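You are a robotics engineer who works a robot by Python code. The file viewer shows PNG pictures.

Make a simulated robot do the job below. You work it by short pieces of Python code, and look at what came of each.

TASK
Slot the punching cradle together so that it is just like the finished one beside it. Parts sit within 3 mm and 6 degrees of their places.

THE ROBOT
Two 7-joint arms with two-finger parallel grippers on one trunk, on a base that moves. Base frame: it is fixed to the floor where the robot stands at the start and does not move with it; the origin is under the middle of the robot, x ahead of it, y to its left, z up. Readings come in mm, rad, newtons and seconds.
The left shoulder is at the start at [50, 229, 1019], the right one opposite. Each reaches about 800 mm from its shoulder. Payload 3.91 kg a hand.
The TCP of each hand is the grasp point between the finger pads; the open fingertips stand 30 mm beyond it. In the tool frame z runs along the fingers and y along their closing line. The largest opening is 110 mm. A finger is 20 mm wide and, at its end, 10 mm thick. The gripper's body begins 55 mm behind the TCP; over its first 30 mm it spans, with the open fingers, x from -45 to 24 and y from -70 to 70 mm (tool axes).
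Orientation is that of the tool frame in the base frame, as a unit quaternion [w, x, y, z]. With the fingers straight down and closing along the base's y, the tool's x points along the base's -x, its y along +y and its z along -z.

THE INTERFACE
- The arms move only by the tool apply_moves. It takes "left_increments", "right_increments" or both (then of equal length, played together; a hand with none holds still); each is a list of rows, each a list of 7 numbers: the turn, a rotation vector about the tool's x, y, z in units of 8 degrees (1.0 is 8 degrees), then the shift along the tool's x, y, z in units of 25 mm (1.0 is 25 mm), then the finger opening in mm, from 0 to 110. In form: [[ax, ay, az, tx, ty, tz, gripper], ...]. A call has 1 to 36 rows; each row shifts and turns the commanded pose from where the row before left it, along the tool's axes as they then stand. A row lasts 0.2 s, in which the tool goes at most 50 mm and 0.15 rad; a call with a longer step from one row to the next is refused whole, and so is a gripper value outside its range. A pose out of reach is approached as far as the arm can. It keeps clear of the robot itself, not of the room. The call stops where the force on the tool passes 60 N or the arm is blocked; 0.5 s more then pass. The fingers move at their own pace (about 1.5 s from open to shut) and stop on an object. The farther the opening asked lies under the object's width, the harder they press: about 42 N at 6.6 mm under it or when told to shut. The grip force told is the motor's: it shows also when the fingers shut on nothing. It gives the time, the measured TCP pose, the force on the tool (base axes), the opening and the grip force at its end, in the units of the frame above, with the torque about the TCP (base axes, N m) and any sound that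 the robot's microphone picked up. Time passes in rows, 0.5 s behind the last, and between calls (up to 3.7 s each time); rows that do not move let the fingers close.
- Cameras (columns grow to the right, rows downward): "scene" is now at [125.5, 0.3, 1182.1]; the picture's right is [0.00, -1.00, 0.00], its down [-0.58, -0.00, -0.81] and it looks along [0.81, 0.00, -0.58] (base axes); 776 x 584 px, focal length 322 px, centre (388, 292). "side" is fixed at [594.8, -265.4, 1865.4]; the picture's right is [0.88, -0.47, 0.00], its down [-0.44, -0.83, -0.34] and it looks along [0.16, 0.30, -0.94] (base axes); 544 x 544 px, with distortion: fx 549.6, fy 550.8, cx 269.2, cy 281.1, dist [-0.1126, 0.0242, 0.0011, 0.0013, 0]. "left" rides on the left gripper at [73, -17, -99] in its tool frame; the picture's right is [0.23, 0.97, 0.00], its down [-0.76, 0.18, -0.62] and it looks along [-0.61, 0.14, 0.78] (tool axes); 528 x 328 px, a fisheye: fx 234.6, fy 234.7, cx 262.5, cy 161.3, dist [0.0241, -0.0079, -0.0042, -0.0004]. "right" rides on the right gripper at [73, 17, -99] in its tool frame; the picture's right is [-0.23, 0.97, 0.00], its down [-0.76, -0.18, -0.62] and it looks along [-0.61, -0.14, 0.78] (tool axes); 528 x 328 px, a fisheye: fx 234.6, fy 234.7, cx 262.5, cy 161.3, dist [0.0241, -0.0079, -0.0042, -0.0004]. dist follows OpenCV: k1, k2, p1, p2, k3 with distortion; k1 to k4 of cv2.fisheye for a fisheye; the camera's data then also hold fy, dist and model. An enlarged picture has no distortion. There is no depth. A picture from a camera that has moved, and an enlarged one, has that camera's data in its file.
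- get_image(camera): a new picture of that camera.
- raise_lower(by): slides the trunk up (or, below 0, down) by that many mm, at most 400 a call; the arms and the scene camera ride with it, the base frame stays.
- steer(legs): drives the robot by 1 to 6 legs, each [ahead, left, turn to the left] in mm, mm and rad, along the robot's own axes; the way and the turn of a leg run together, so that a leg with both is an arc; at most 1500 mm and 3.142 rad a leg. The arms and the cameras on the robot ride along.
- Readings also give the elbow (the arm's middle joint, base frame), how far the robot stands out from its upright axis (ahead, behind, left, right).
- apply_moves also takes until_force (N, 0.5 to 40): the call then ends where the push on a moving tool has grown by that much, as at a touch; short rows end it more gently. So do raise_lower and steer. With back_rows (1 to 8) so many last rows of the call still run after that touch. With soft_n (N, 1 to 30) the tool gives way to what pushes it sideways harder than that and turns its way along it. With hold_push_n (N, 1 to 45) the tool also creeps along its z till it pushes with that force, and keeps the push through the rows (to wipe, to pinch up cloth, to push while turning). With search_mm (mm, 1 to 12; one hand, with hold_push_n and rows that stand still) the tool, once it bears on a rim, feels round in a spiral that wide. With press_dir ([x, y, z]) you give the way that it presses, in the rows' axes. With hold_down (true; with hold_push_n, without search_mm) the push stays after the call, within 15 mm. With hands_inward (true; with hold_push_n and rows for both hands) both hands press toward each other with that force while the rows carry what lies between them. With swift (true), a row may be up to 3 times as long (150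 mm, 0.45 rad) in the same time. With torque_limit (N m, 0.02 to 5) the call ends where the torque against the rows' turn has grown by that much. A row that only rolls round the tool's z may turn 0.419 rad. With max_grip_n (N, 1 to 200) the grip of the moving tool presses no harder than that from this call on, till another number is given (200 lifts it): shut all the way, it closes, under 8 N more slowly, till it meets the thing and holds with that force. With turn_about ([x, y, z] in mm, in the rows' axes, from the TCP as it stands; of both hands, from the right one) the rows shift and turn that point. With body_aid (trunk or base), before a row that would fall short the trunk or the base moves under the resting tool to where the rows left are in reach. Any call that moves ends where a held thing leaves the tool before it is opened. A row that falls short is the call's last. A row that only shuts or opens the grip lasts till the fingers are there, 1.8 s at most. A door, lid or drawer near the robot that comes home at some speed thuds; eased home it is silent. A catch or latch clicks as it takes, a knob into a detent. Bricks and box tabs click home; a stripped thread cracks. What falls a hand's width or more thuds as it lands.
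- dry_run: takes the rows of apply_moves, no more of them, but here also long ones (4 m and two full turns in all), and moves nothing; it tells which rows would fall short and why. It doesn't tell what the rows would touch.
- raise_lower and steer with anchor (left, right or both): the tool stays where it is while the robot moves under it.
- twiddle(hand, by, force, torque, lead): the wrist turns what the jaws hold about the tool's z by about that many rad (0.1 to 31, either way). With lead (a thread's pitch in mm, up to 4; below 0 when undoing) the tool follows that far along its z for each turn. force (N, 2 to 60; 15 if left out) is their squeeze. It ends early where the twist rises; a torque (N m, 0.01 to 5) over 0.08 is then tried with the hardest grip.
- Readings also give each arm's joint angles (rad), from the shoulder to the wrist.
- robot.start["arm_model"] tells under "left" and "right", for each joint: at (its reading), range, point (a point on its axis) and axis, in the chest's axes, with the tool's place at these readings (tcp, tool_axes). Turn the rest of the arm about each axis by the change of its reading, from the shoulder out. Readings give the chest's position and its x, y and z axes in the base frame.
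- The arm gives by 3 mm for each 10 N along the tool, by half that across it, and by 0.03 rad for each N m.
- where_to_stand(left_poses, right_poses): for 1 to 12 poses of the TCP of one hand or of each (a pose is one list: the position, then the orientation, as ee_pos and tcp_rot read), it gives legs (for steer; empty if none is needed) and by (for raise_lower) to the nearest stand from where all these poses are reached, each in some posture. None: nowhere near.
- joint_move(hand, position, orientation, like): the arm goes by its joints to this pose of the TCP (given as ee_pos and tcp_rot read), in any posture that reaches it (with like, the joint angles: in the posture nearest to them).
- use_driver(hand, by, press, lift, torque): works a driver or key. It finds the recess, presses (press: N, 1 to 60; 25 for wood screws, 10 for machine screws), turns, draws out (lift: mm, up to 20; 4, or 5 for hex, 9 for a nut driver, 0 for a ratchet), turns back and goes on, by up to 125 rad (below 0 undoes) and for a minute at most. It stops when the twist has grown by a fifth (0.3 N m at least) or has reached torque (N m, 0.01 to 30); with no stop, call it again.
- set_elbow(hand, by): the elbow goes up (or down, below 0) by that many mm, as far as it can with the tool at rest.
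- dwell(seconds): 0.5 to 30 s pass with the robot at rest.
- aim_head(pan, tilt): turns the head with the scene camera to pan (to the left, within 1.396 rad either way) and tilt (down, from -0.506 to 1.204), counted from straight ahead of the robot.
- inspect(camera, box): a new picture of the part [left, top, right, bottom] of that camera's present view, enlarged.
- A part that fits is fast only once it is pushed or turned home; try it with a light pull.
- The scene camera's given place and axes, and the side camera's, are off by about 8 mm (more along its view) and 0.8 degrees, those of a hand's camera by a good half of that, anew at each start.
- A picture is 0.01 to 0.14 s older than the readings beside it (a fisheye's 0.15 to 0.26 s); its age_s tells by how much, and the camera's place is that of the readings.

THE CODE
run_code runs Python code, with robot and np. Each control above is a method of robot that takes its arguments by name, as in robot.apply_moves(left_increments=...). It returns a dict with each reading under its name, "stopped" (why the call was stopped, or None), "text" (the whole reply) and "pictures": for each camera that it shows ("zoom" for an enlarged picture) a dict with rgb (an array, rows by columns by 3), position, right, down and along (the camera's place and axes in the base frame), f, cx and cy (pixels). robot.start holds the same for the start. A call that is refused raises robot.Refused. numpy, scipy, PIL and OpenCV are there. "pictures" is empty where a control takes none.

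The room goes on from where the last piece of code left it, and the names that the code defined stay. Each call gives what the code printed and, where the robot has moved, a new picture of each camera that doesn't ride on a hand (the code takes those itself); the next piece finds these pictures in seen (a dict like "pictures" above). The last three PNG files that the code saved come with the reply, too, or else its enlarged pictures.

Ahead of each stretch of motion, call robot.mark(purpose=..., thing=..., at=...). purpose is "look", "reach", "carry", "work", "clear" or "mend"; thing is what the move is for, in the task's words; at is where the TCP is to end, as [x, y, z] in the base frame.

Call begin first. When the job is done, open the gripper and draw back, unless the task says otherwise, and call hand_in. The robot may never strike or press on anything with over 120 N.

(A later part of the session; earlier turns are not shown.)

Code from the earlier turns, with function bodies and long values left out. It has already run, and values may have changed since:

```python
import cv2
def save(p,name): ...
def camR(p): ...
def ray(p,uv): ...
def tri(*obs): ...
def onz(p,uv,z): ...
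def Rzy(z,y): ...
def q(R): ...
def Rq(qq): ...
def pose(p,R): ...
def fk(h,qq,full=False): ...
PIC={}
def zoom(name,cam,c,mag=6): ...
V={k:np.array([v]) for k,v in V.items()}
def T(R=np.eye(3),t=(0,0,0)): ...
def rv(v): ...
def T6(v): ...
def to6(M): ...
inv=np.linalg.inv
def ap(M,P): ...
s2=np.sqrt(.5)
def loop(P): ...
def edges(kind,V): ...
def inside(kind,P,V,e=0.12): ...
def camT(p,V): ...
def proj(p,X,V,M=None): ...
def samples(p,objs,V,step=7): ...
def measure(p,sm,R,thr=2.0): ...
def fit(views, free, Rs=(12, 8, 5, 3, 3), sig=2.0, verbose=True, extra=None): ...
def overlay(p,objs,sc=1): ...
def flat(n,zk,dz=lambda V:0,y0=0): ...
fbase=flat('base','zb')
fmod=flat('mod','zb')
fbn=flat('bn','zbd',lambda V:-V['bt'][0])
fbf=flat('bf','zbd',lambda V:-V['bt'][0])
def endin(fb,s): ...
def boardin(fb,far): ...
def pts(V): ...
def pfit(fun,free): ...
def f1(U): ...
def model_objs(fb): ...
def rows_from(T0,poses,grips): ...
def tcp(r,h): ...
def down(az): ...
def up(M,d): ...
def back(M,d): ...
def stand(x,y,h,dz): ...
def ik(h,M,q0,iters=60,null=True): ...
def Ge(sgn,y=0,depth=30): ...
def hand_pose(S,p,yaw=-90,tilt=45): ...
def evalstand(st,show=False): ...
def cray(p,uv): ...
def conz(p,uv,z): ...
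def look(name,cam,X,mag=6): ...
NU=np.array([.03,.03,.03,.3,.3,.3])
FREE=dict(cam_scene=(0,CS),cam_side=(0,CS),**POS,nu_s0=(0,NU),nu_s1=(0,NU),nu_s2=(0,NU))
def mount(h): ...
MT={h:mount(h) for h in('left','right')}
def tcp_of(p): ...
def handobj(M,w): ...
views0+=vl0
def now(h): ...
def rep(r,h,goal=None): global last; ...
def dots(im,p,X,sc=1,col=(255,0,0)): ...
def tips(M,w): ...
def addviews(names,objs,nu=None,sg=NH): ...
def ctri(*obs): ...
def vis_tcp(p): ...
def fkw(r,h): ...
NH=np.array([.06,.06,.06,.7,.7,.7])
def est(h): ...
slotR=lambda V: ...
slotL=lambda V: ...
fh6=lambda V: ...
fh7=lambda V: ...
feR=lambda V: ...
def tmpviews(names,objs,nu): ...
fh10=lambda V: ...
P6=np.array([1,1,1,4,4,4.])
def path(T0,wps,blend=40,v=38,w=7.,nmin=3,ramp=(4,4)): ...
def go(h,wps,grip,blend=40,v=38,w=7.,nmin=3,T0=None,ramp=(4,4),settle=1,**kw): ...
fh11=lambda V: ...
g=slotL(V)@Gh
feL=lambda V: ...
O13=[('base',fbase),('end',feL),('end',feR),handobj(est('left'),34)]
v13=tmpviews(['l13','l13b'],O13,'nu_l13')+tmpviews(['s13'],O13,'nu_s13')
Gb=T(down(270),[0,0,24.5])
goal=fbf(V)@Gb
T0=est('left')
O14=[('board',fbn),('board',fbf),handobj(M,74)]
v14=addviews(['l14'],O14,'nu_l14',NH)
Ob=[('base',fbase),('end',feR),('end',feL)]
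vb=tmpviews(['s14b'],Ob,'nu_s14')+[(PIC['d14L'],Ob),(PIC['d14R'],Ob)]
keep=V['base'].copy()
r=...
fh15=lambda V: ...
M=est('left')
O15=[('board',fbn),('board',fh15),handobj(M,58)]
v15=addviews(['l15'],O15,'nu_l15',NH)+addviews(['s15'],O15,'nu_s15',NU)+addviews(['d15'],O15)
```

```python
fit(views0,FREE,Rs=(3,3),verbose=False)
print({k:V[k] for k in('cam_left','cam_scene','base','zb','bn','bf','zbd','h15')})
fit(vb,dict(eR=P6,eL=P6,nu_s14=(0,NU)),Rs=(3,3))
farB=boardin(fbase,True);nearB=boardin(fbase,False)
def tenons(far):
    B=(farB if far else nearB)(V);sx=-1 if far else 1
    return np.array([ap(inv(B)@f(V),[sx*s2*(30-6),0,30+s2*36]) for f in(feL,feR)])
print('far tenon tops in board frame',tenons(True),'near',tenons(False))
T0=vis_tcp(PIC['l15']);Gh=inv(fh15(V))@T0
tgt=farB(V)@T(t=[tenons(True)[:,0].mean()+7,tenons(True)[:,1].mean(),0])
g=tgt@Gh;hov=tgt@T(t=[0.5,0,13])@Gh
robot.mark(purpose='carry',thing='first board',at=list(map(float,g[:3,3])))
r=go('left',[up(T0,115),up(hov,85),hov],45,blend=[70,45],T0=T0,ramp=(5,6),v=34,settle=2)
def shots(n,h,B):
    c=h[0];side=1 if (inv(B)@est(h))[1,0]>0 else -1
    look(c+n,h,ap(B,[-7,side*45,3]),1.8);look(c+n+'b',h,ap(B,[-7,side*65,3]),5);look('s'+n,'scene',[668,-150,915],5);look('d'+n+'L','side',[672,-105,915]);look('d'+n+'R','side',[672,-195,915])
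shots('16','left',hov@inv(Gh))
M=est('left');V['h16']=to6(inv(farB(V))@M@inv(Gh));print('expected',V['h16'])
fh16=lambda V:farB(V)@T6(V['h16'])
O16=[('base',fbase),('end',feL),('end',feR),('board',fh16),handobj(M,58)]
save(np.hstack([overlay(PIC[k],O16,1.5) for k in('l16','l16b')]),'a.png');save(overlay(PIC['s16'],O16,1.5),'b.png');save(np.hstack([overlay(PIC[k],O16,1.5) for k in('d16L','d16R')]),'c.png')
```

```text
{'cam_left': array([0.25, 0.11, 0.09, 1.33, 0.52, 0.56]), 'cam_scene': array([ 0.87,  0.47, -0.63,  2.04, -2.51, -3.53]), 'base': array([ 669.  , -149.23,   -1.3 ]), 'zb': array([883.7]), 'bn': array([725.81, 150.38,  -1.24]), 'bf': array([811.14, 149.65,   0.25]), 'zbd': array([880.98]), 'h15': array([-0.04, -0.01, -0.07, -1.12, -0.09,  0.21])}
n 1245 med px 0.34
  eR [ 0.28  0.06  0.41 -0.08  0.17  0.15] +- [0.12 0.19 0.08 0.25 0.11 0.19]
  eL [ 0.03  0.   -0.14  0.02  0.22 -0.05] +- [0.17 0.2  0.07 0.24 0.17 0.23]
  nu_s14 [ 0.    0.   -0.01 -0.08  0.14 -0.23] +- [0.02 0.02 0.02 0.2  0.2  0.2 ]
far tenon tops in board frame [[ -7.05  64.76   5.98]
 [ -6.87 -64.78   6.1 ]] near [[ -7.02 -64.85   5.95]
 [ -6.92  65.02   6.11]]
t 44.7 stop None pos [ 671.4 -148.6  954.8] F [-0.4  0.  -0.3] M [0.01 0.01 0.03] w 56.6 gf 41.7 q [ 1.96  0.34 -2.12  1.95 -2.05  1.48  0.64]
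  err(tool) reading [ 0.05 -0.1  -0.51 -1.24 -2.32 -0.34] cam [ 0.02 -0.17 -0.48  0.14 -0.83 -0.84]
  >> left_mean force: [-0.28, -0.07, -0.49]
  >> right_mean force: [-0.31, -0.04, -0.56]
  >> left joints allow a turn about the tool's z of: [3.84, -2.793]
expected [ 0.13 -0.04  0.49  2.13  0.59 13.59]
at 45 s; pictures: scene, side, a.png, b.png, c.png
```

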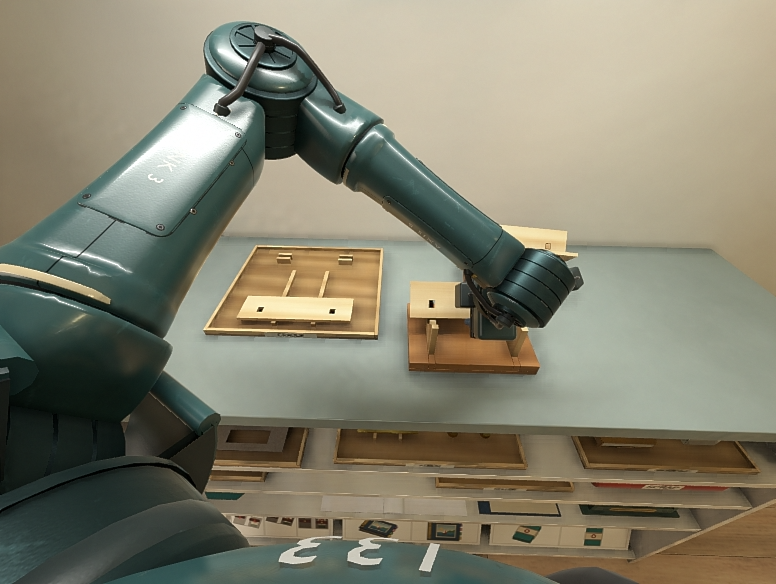

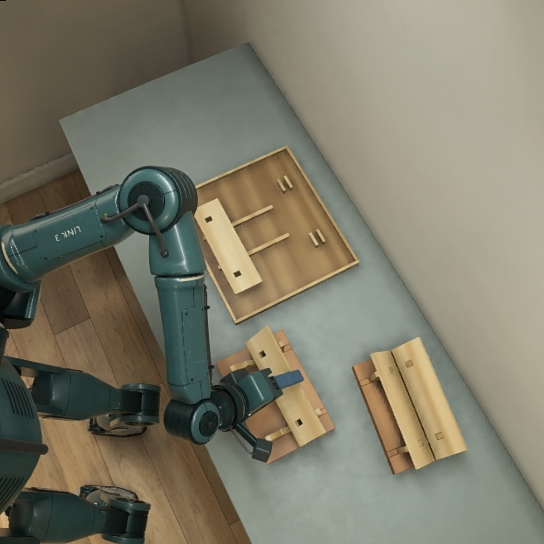

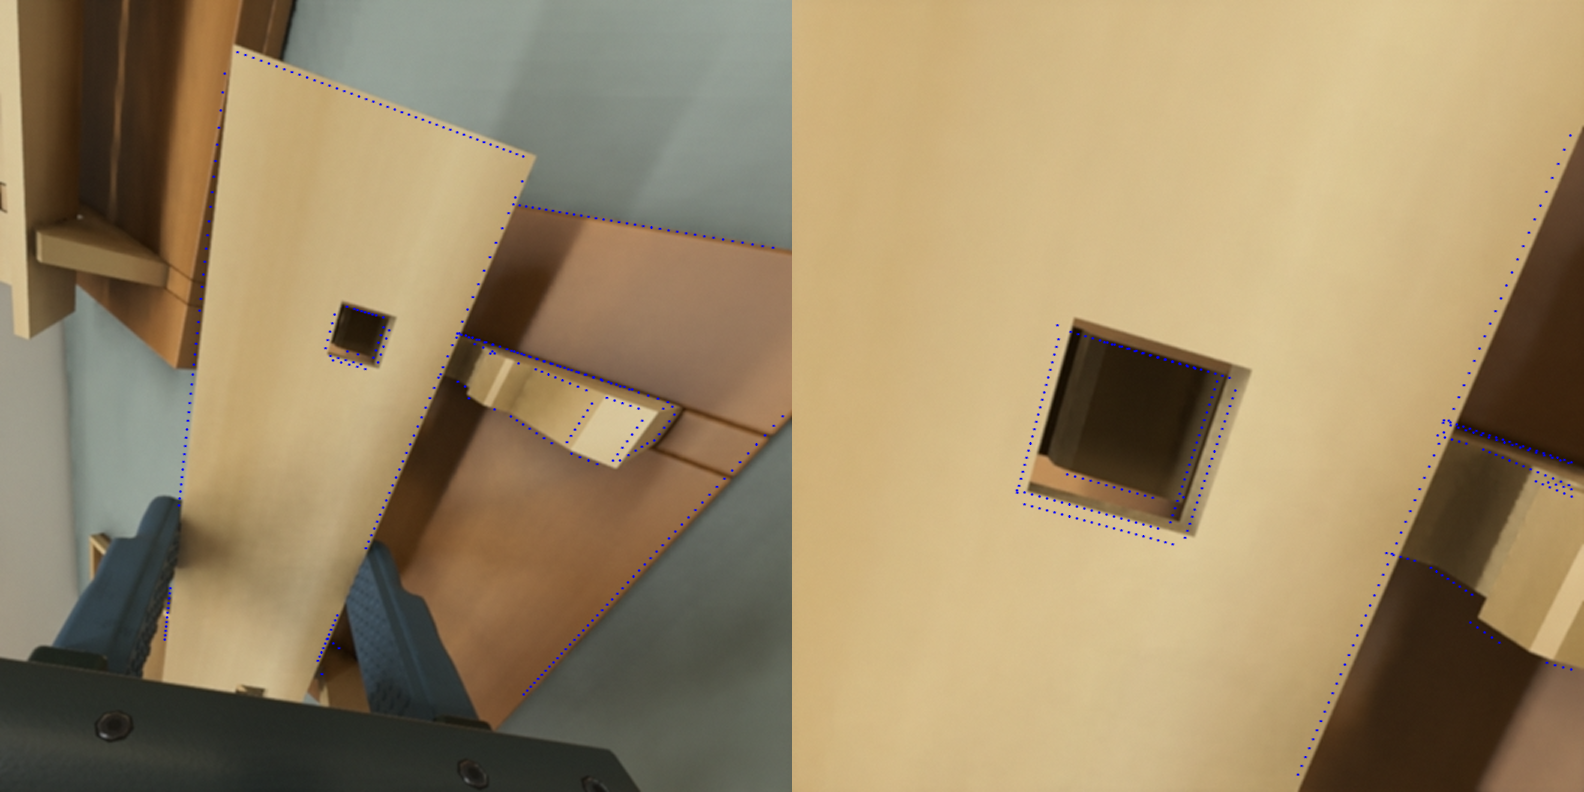

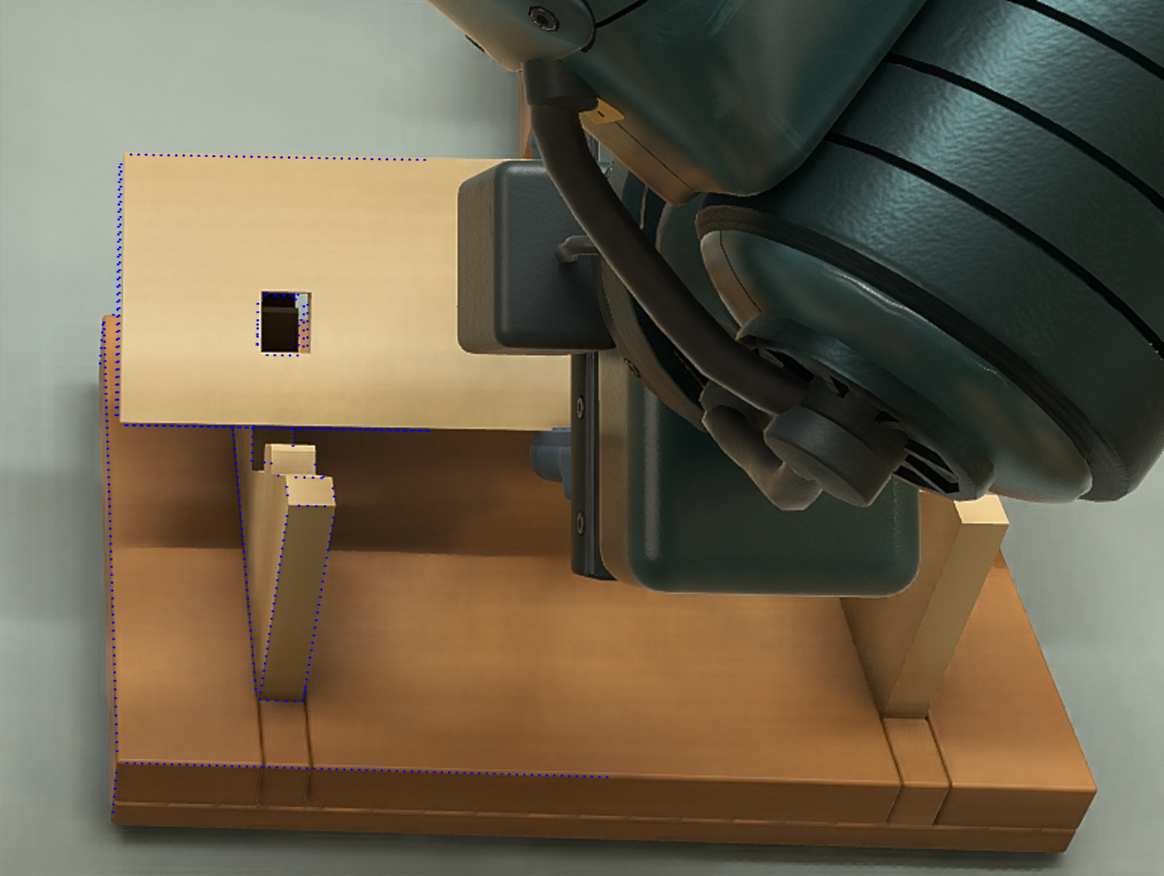

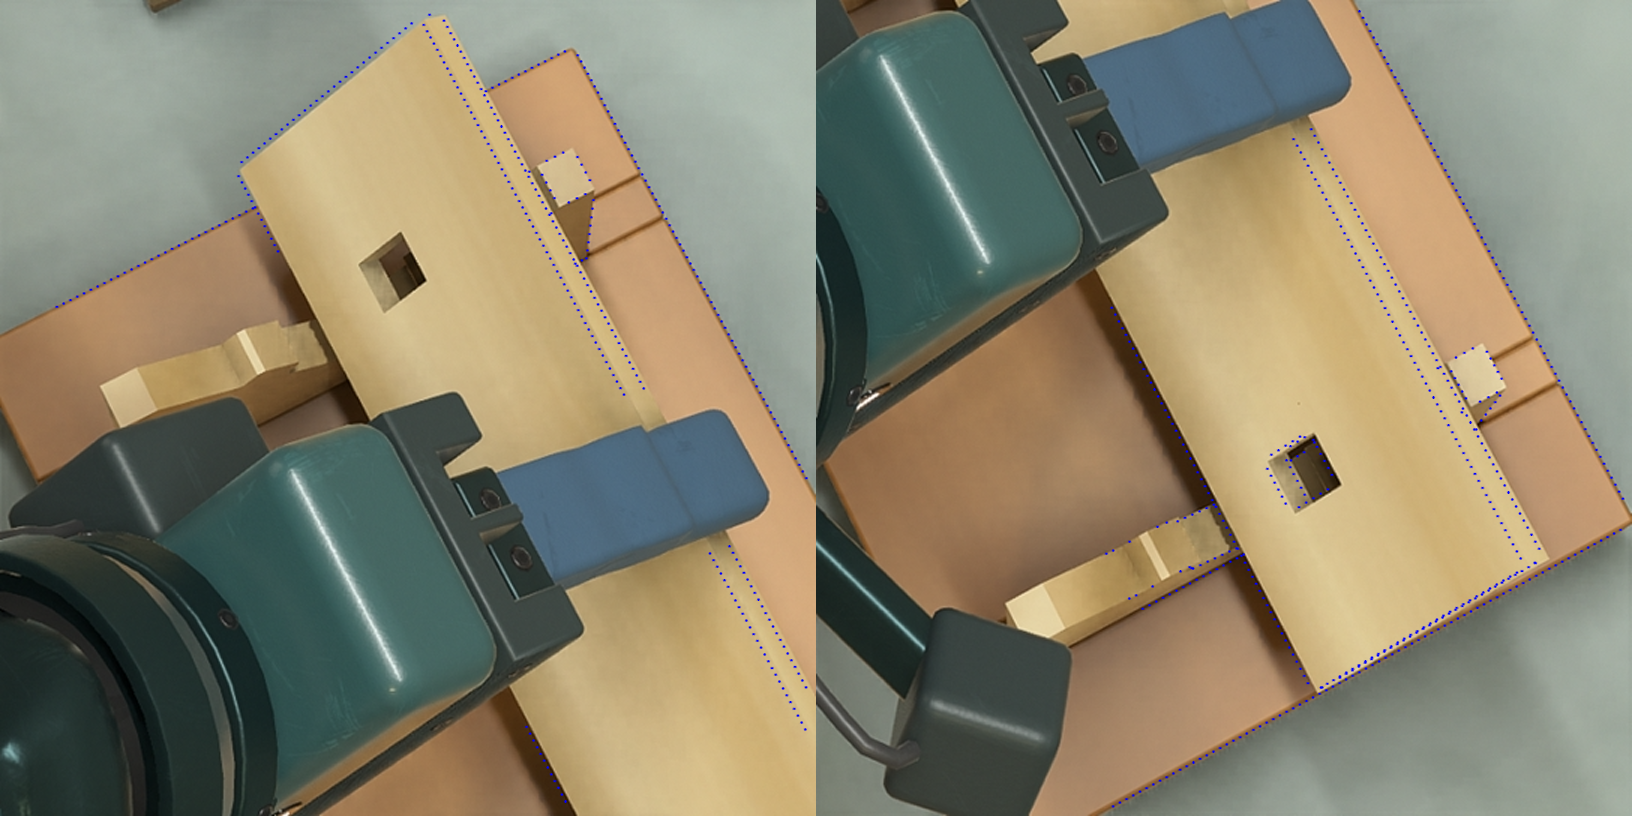

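```python
ND=np.array([.01,.01,.01,.3,.3,.3])
v16=tmpviews(['s16'],O16,'nu_s16')+tmpviews(['d16L','d16R'],O16,'nu_d16')
fit(v16,dict(h16=P6,nu_s16=(0,NU),nu_d16=(0,ND)),Rs=(8,6,4,3,3))
vl=tmpviews(['l16','l16b'],O16+model_objs(fmod),'nu_l16')
def set_nu(p,M):  # put the hand camera where a TCP pose M has it
    V[p['nu']]=np.zeros(6);V[p['nu']]=to6(inv(camT(p,V))@M@MT[p['cam']]@T6(V['cam_'+p['cam']]))
set_nu(PIC['l16'],fh16(V)@Gh)
fit(vl,dict(nu_l16=NH*3),Rs=(8,6,4,3))
fit(v16+vl,dict(h16=P6,nu_s16=(0,NU),nu_d16=(0,ND),nu_l16=NH*3),Rs=(4,3,3))
def holes_off(B,far):
    N=(farB if far else nearB)(V);t=tenons(far);H=ap(inv(N)@B,[[-7,65*np.sign(t[0,1]),0],[-7,65*np.sign(t[1,1]),0]]);return H-t
print('holes minus tenon tops (s,y,n)',holes_off(fh16(V),True))
print('in hand',to6(inv(vis_tcp(PIC['l16'])@inv(Gb))@fh16(V)))
save(np.hstack([overlay(PIC[k],O16,1.5) for k in('l16','l16b')]),'a.png');save(np.hstack([overlay(PIC[k],O16,1.5) for k in('d16L','d16R')]),'c.png')
```

```text
n 919 med px 0.14
  h16 [ 0.1   0.05  0.51  2.6  -0.31 13.14] +- [0.18 0.15 0.14 0.2  0.08 0.26]
  nu_s16 [-0.01  0.    0.   -0.    0.07  0.02] +- [0.02 0.02 0.03 0.2  0.21 0.28]
  nu_d16 [-0.    0.    0.    0.03  0.12 -0.21] +- [0.01 0.01 0.01 0.16 0.16 0.26]
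n 673 med px 0.35
  nu_l16 [ 0.08  0.12  0.   -1.37 -0.19 -0.08] +- [0.06 0.04 0.05 0.12 0.12 0.12]
n 1611 med px 0.25
  h16 [ 0.09  0.02  0.55  2.63 -0.01 13.11] +- [0.1  0.14 0.07 0.1  0.04 0.14]
  nu_s16 [-0.01 -0.01 -0.01 -0.06  0.07  0.  ] +- [0.02 0.02 0.03 0.2  0.21 0.28]
  nu_d16 [-0.   -0.   -0.   -0.02  0.    0.1 ] +- [0.01 0.01 0.01 0.15 0.16 0.26]
  nu_l16 [ 0.22  0.22 -0.03 -1.68  0.29  0.27] +- [0.06 0.06 0.06 0.25 0.13 0.16]
holes minus tenon tops (s,y,n) [[ 2.06  0.16  7.23]
 [ 3.12 -0.29  6.91]]
in hand [-0.13 -0.21 -0.11 -0.31  0.3   0.46]
at 45 s; pictures: a.png, c.png
```

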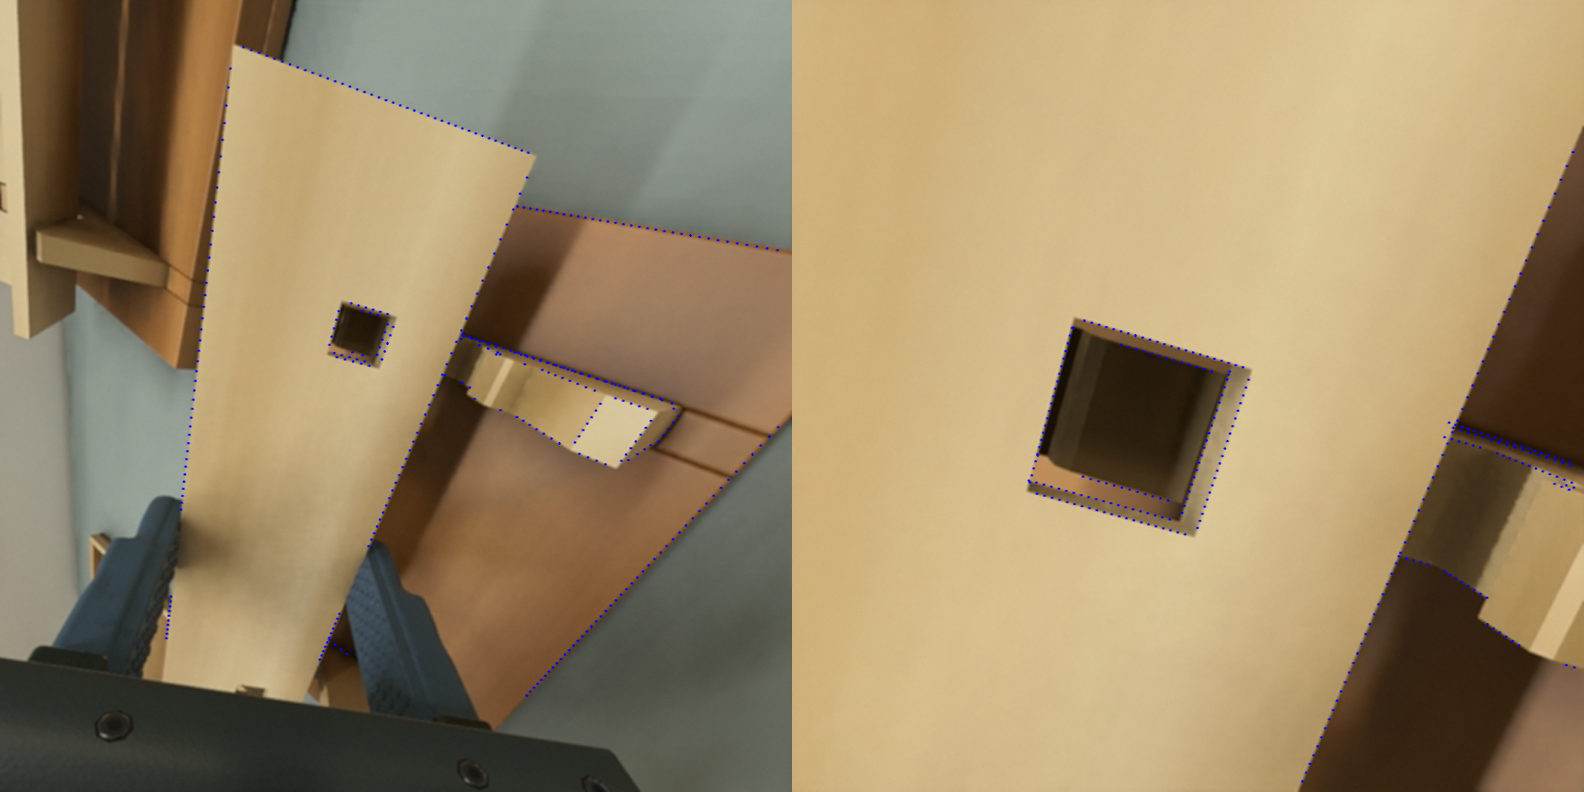

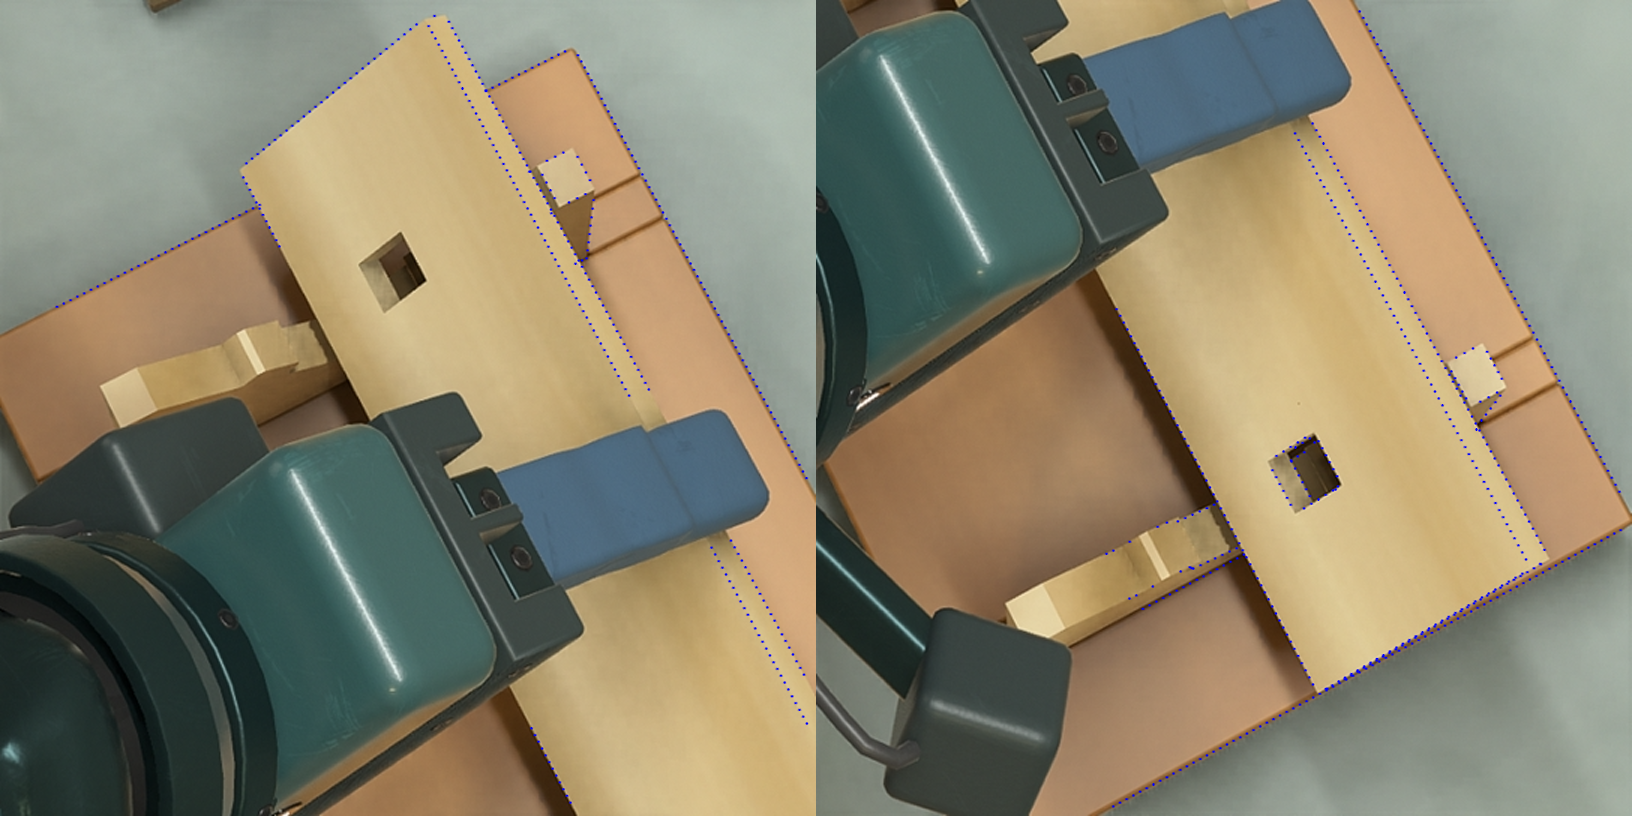

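```python
def measure_board(n,h,far,Gh,w,extra=[],Rs=(8,6,4,3,3)):
    N=farB if far else nearB;M=est(h);c=h[0]
    shots(n,h,M@inv(Gh))
    key='h'+n;V[key]=to6(inv(N(V))@M@inv(Gh));print('expected',V[key])
    f=lambda V:N(V)@T6(V[key])
    O=[('base',fbase),('end',feL),('end',feR),('board',f),handobj(M,w)]+extra
    vf=tmpviews(['s'+n],O,'nu_s'+n)+tmpviews(['d'+n+'L','d'+n+'R'],O,'nu_d'+n)
    fr={key:P6,'nu_s'+n:(0,NU),'nu_d'+n:(0,ND)}
    fit(vf,fr,Rs=Rs,verbose=False);print('fixed cams',V[key])
    vl=tmpviews([c+n,c+n+'b'],O+model_objs(fmod),'nu_'+c+n);set_nu(PIC[c+n],f(V)@Gh)
    fit(vl,{'nu_'+c+n:NH*3},Rs=(8,6,4,3),verbose=False)
    fit(vf+vl,{**fr,'nu_'+c+n:NH*3},Rs=(4,3,3))
    print('holes minus tenon tops (s,y,n)\n',holes_off(f(V),far));print('slip',to6(inv(vis_tcp(PIC[c+n])@inv(Gh))@f(V)))
    save(np.hstack([overlay(PIC[k],O,1.5) for k in(c+n,c+n+'b')]),'a.png');save(overlay(PIC['s'+n],O,1.5),'b.png');save(np.hstack([overlay(PIC[k],O,1.5) for k in('d'+n+'L','d'+n+'R')]),'c.png')
    return f
T0=vis_tcp(PIC['l16']);Gh=inv(fh16(V))@T0;g=tgt@Gh
B0=fh16(V);B1=tgt@T(t=[0,0,8.])
mid=B0@T6(to6(inv(B0)@B1)*np.array([.8,.8,.8,.7,.7,.35]))
ps=[mid@Gh,tgt@T(t=[0,0,9.3])@Gh,B1@Gh,B1@Gh]
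r=robot.apply_moves(left_increments=rows_from(T0,ps,45),until_force=4);rep(r,'left',ps[-1])
fh17=measure_board('17','left',True,Gh,58)
```

```text
t 45.7 stop None pos [ 671.9 -148.9  949. ] F [0.5 0.4 0. ] M [ 0.02  0.03 -0.02] w 56.6 gf 41.8 q [ 1.95  0.34 -2.13  1.95 -2.07  1.47  0.64]
  err(tool) reading [ 0.03  0.14 -0.05 -0.77  0.82 -0.48] cam [ 0.    0.06 -0.12  1.2   0.97 -0.06]
  >> left joints allow a turn about the tool's z of: [3.84, -2.793]
expected [-0.1  -0.02  0.09 -0.84 -0.27  8.27]
fixed cams [-0.16  0.09  0.08 -0.37 -0.39  8.22]
n 1609 med px 0.24
  h17 [-0.4   0.04  0.28 -0.08 -0.16  8.58] +- [0.1  0.14 0.07 0.1  0.04 0.14]
  nu_s17 [-0.   -0.   -0.01 -0.05  0.02 -0.02] +- [0.02 0.02 0.03 0.2  0.21 0.28]
  nu_d17 [-0.   -0.   -0.   -0.05  0.03  0.06] +- [0.01 0.01 0.01 0.15 0.16 0.26]
  nu_l17 [ 0.26 -0.06 -0.13 -1.03  1.77 -0.03] +- [0.05 0.06 0.06 0.25 0.12 0.16]
holes minus tenon tops (s,y,n)
 [[-0.34  0.04  2.15]
 [ 0.1  -0.42  2.94]]
slip [-0.12  0.23  0.09 -0.15  0.01 -0.27]
at 46 s; pictures: scene, side, a.png, b.png, c.png
```

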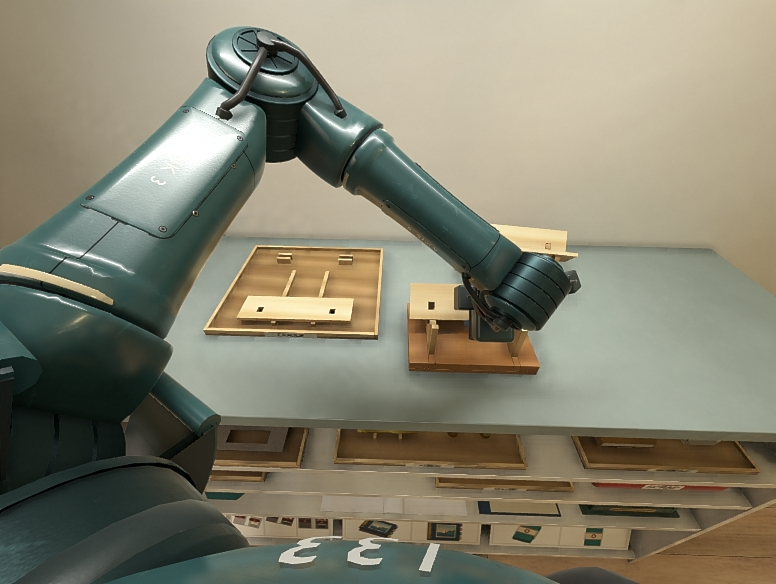

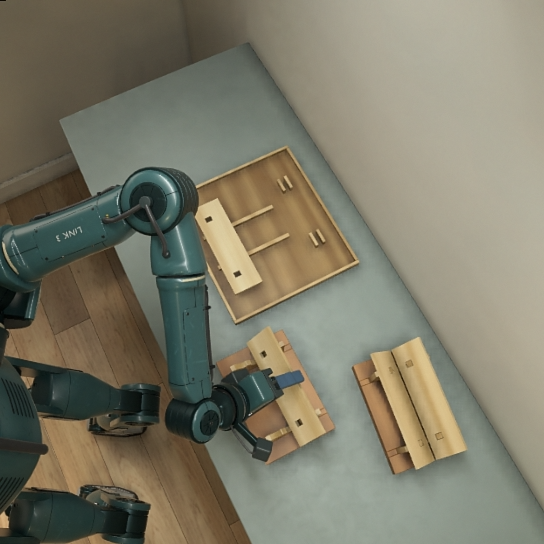

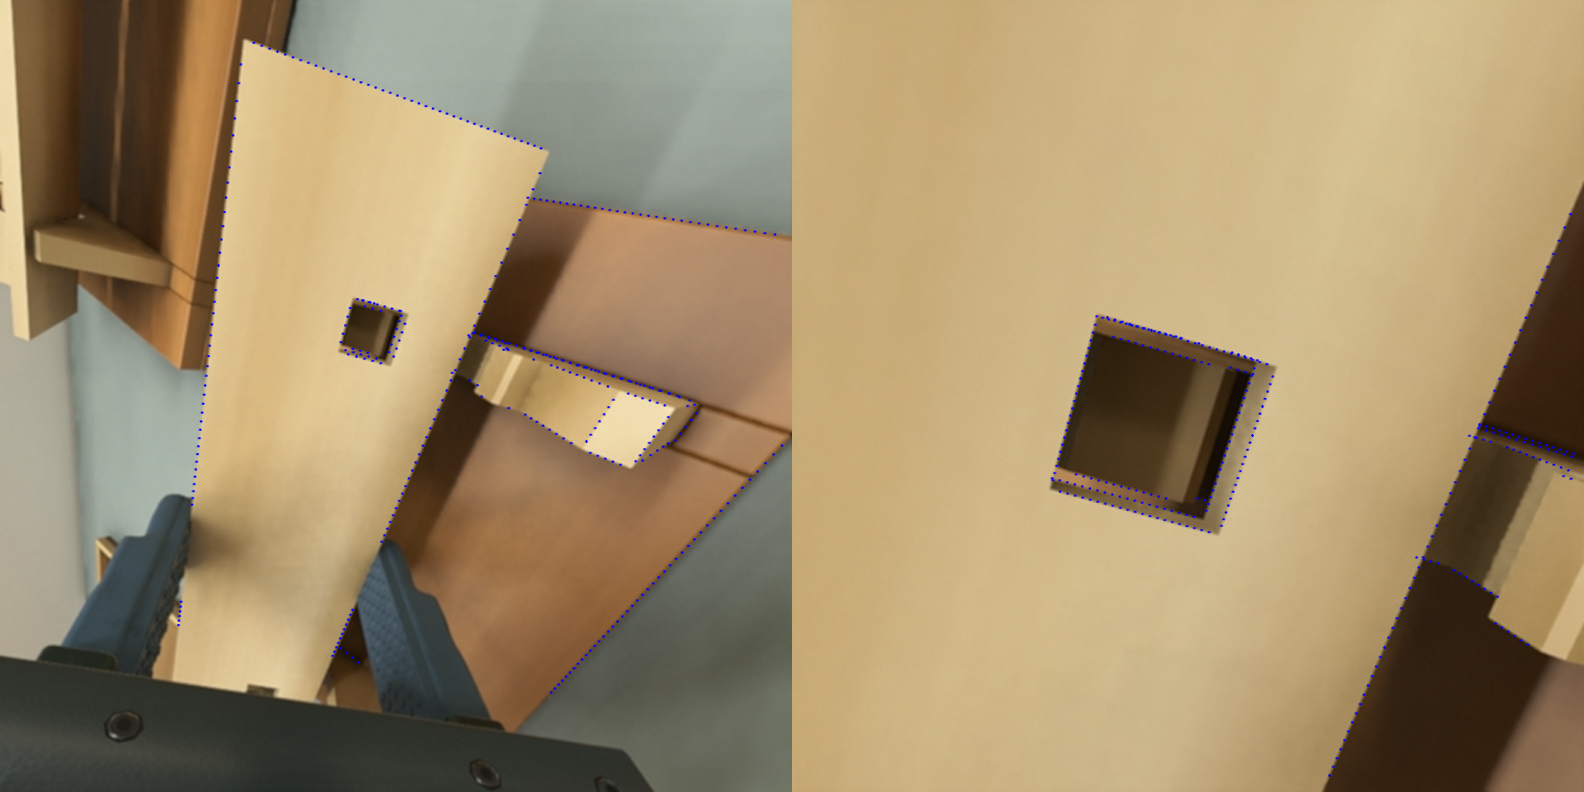

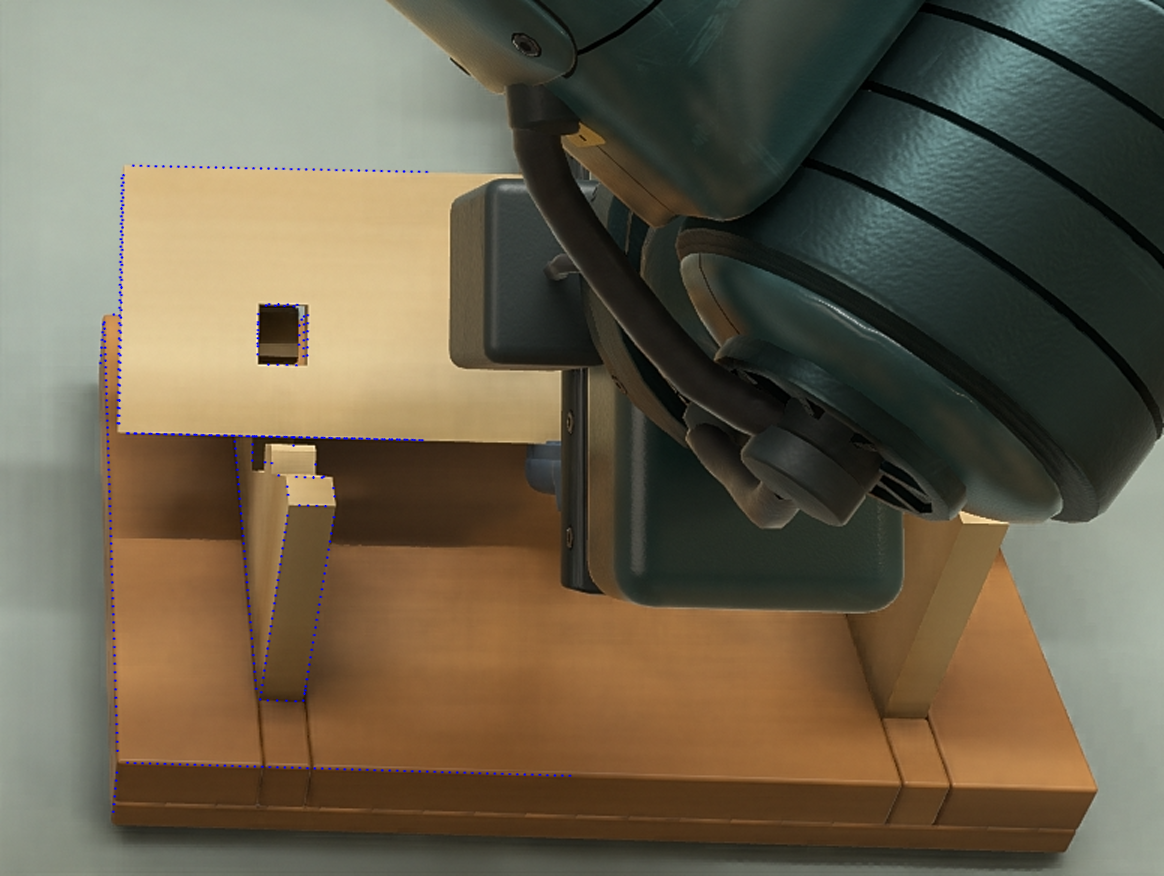

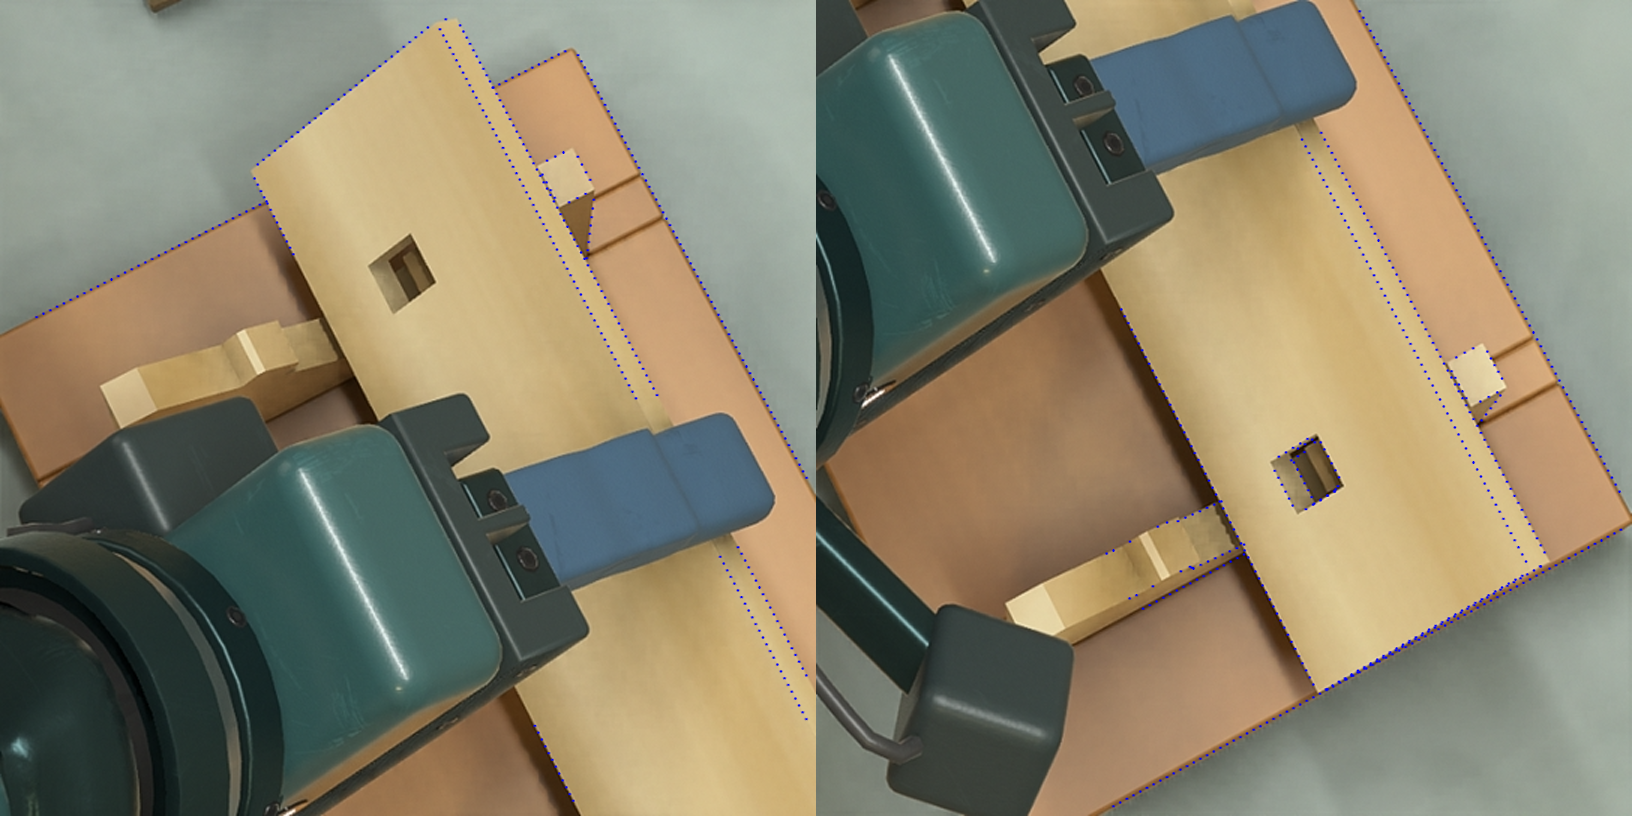

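```python
T0=vis_tcp(PIC['l17']);Gh=inv(fh17(V))@T0;B0=fh17(V);g=tgt@Gh
robot.mark(purpose='work',thing='first board onto its tenons',at=list(map(float,g[:3,3])))
ps=[B0@T(t=[.1,.15,-d])@Gh for d in(1.3,2.8,4.4,6,7.4,8.6,9.6,10.4,10.4)]
r=robot.apply_moves(left_increments=rows_from(T0,ps,45),until_force=5);rep(r,'left',g)
fh18=measure_board('18','left',True,Gh,58)
```

```text
t 47.7 stop None pos [ 678.6 -147.9  944.1] F [-1.7  1.4  2.5] M [0.06 0.01 0.05] w 56.6 gf 42.2 q [ 1.93  0.35 -2.14  1.93 -2.09  1.46  0.63]
  err(tool) reading [-0.2   0.11 -0.08 -1.97 -0.39 -0.03] cam [-0.19  0.11 -0.04 -0.34  1.55 -0.47]
  >> left joints allow a turn about the tool's z of: [3.84, -2.967]
expected [-0.11  0.2   0.06 -0.62  1.1   0.25]
fixed cams [-0.01  0.06  0.11  0.26 -0.02 -0.38]
n 1462 med px 0.25
  h18 [-0.01  0.07  0.12  0.22  0.09 -0.42] +- [0.1  0.15 0.07 0.11 0.05 0.15]
  nu_s18 [-0.01 -0.    0.   -0.06  0.08  0.11] +- [0.02 0.02 0.03 0.21 0.21 0.28]
  nu_d18 [-0.   -0.   -0.   -0.01  0.09 -0.07] +- [0.01 0.01 0.01 0.16 0.16 0.26]
  nu_l18 [ 0.05  0.   -0.24 -1.52 -0.95  0.45] +- [0.07 0.07 0.06 0.28 0.17 0.15]
holes minus tenon tops (s,y,n)
 [[ 0.13  0.31 -6.39]
 [ 0.23 -0.15 -6.5 ]]
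slip [ 0.12  0.03 -0.1   0.14 -0.    0.12]
at 48 s; pictures: scene, side, a.png, b.png, c.png
```

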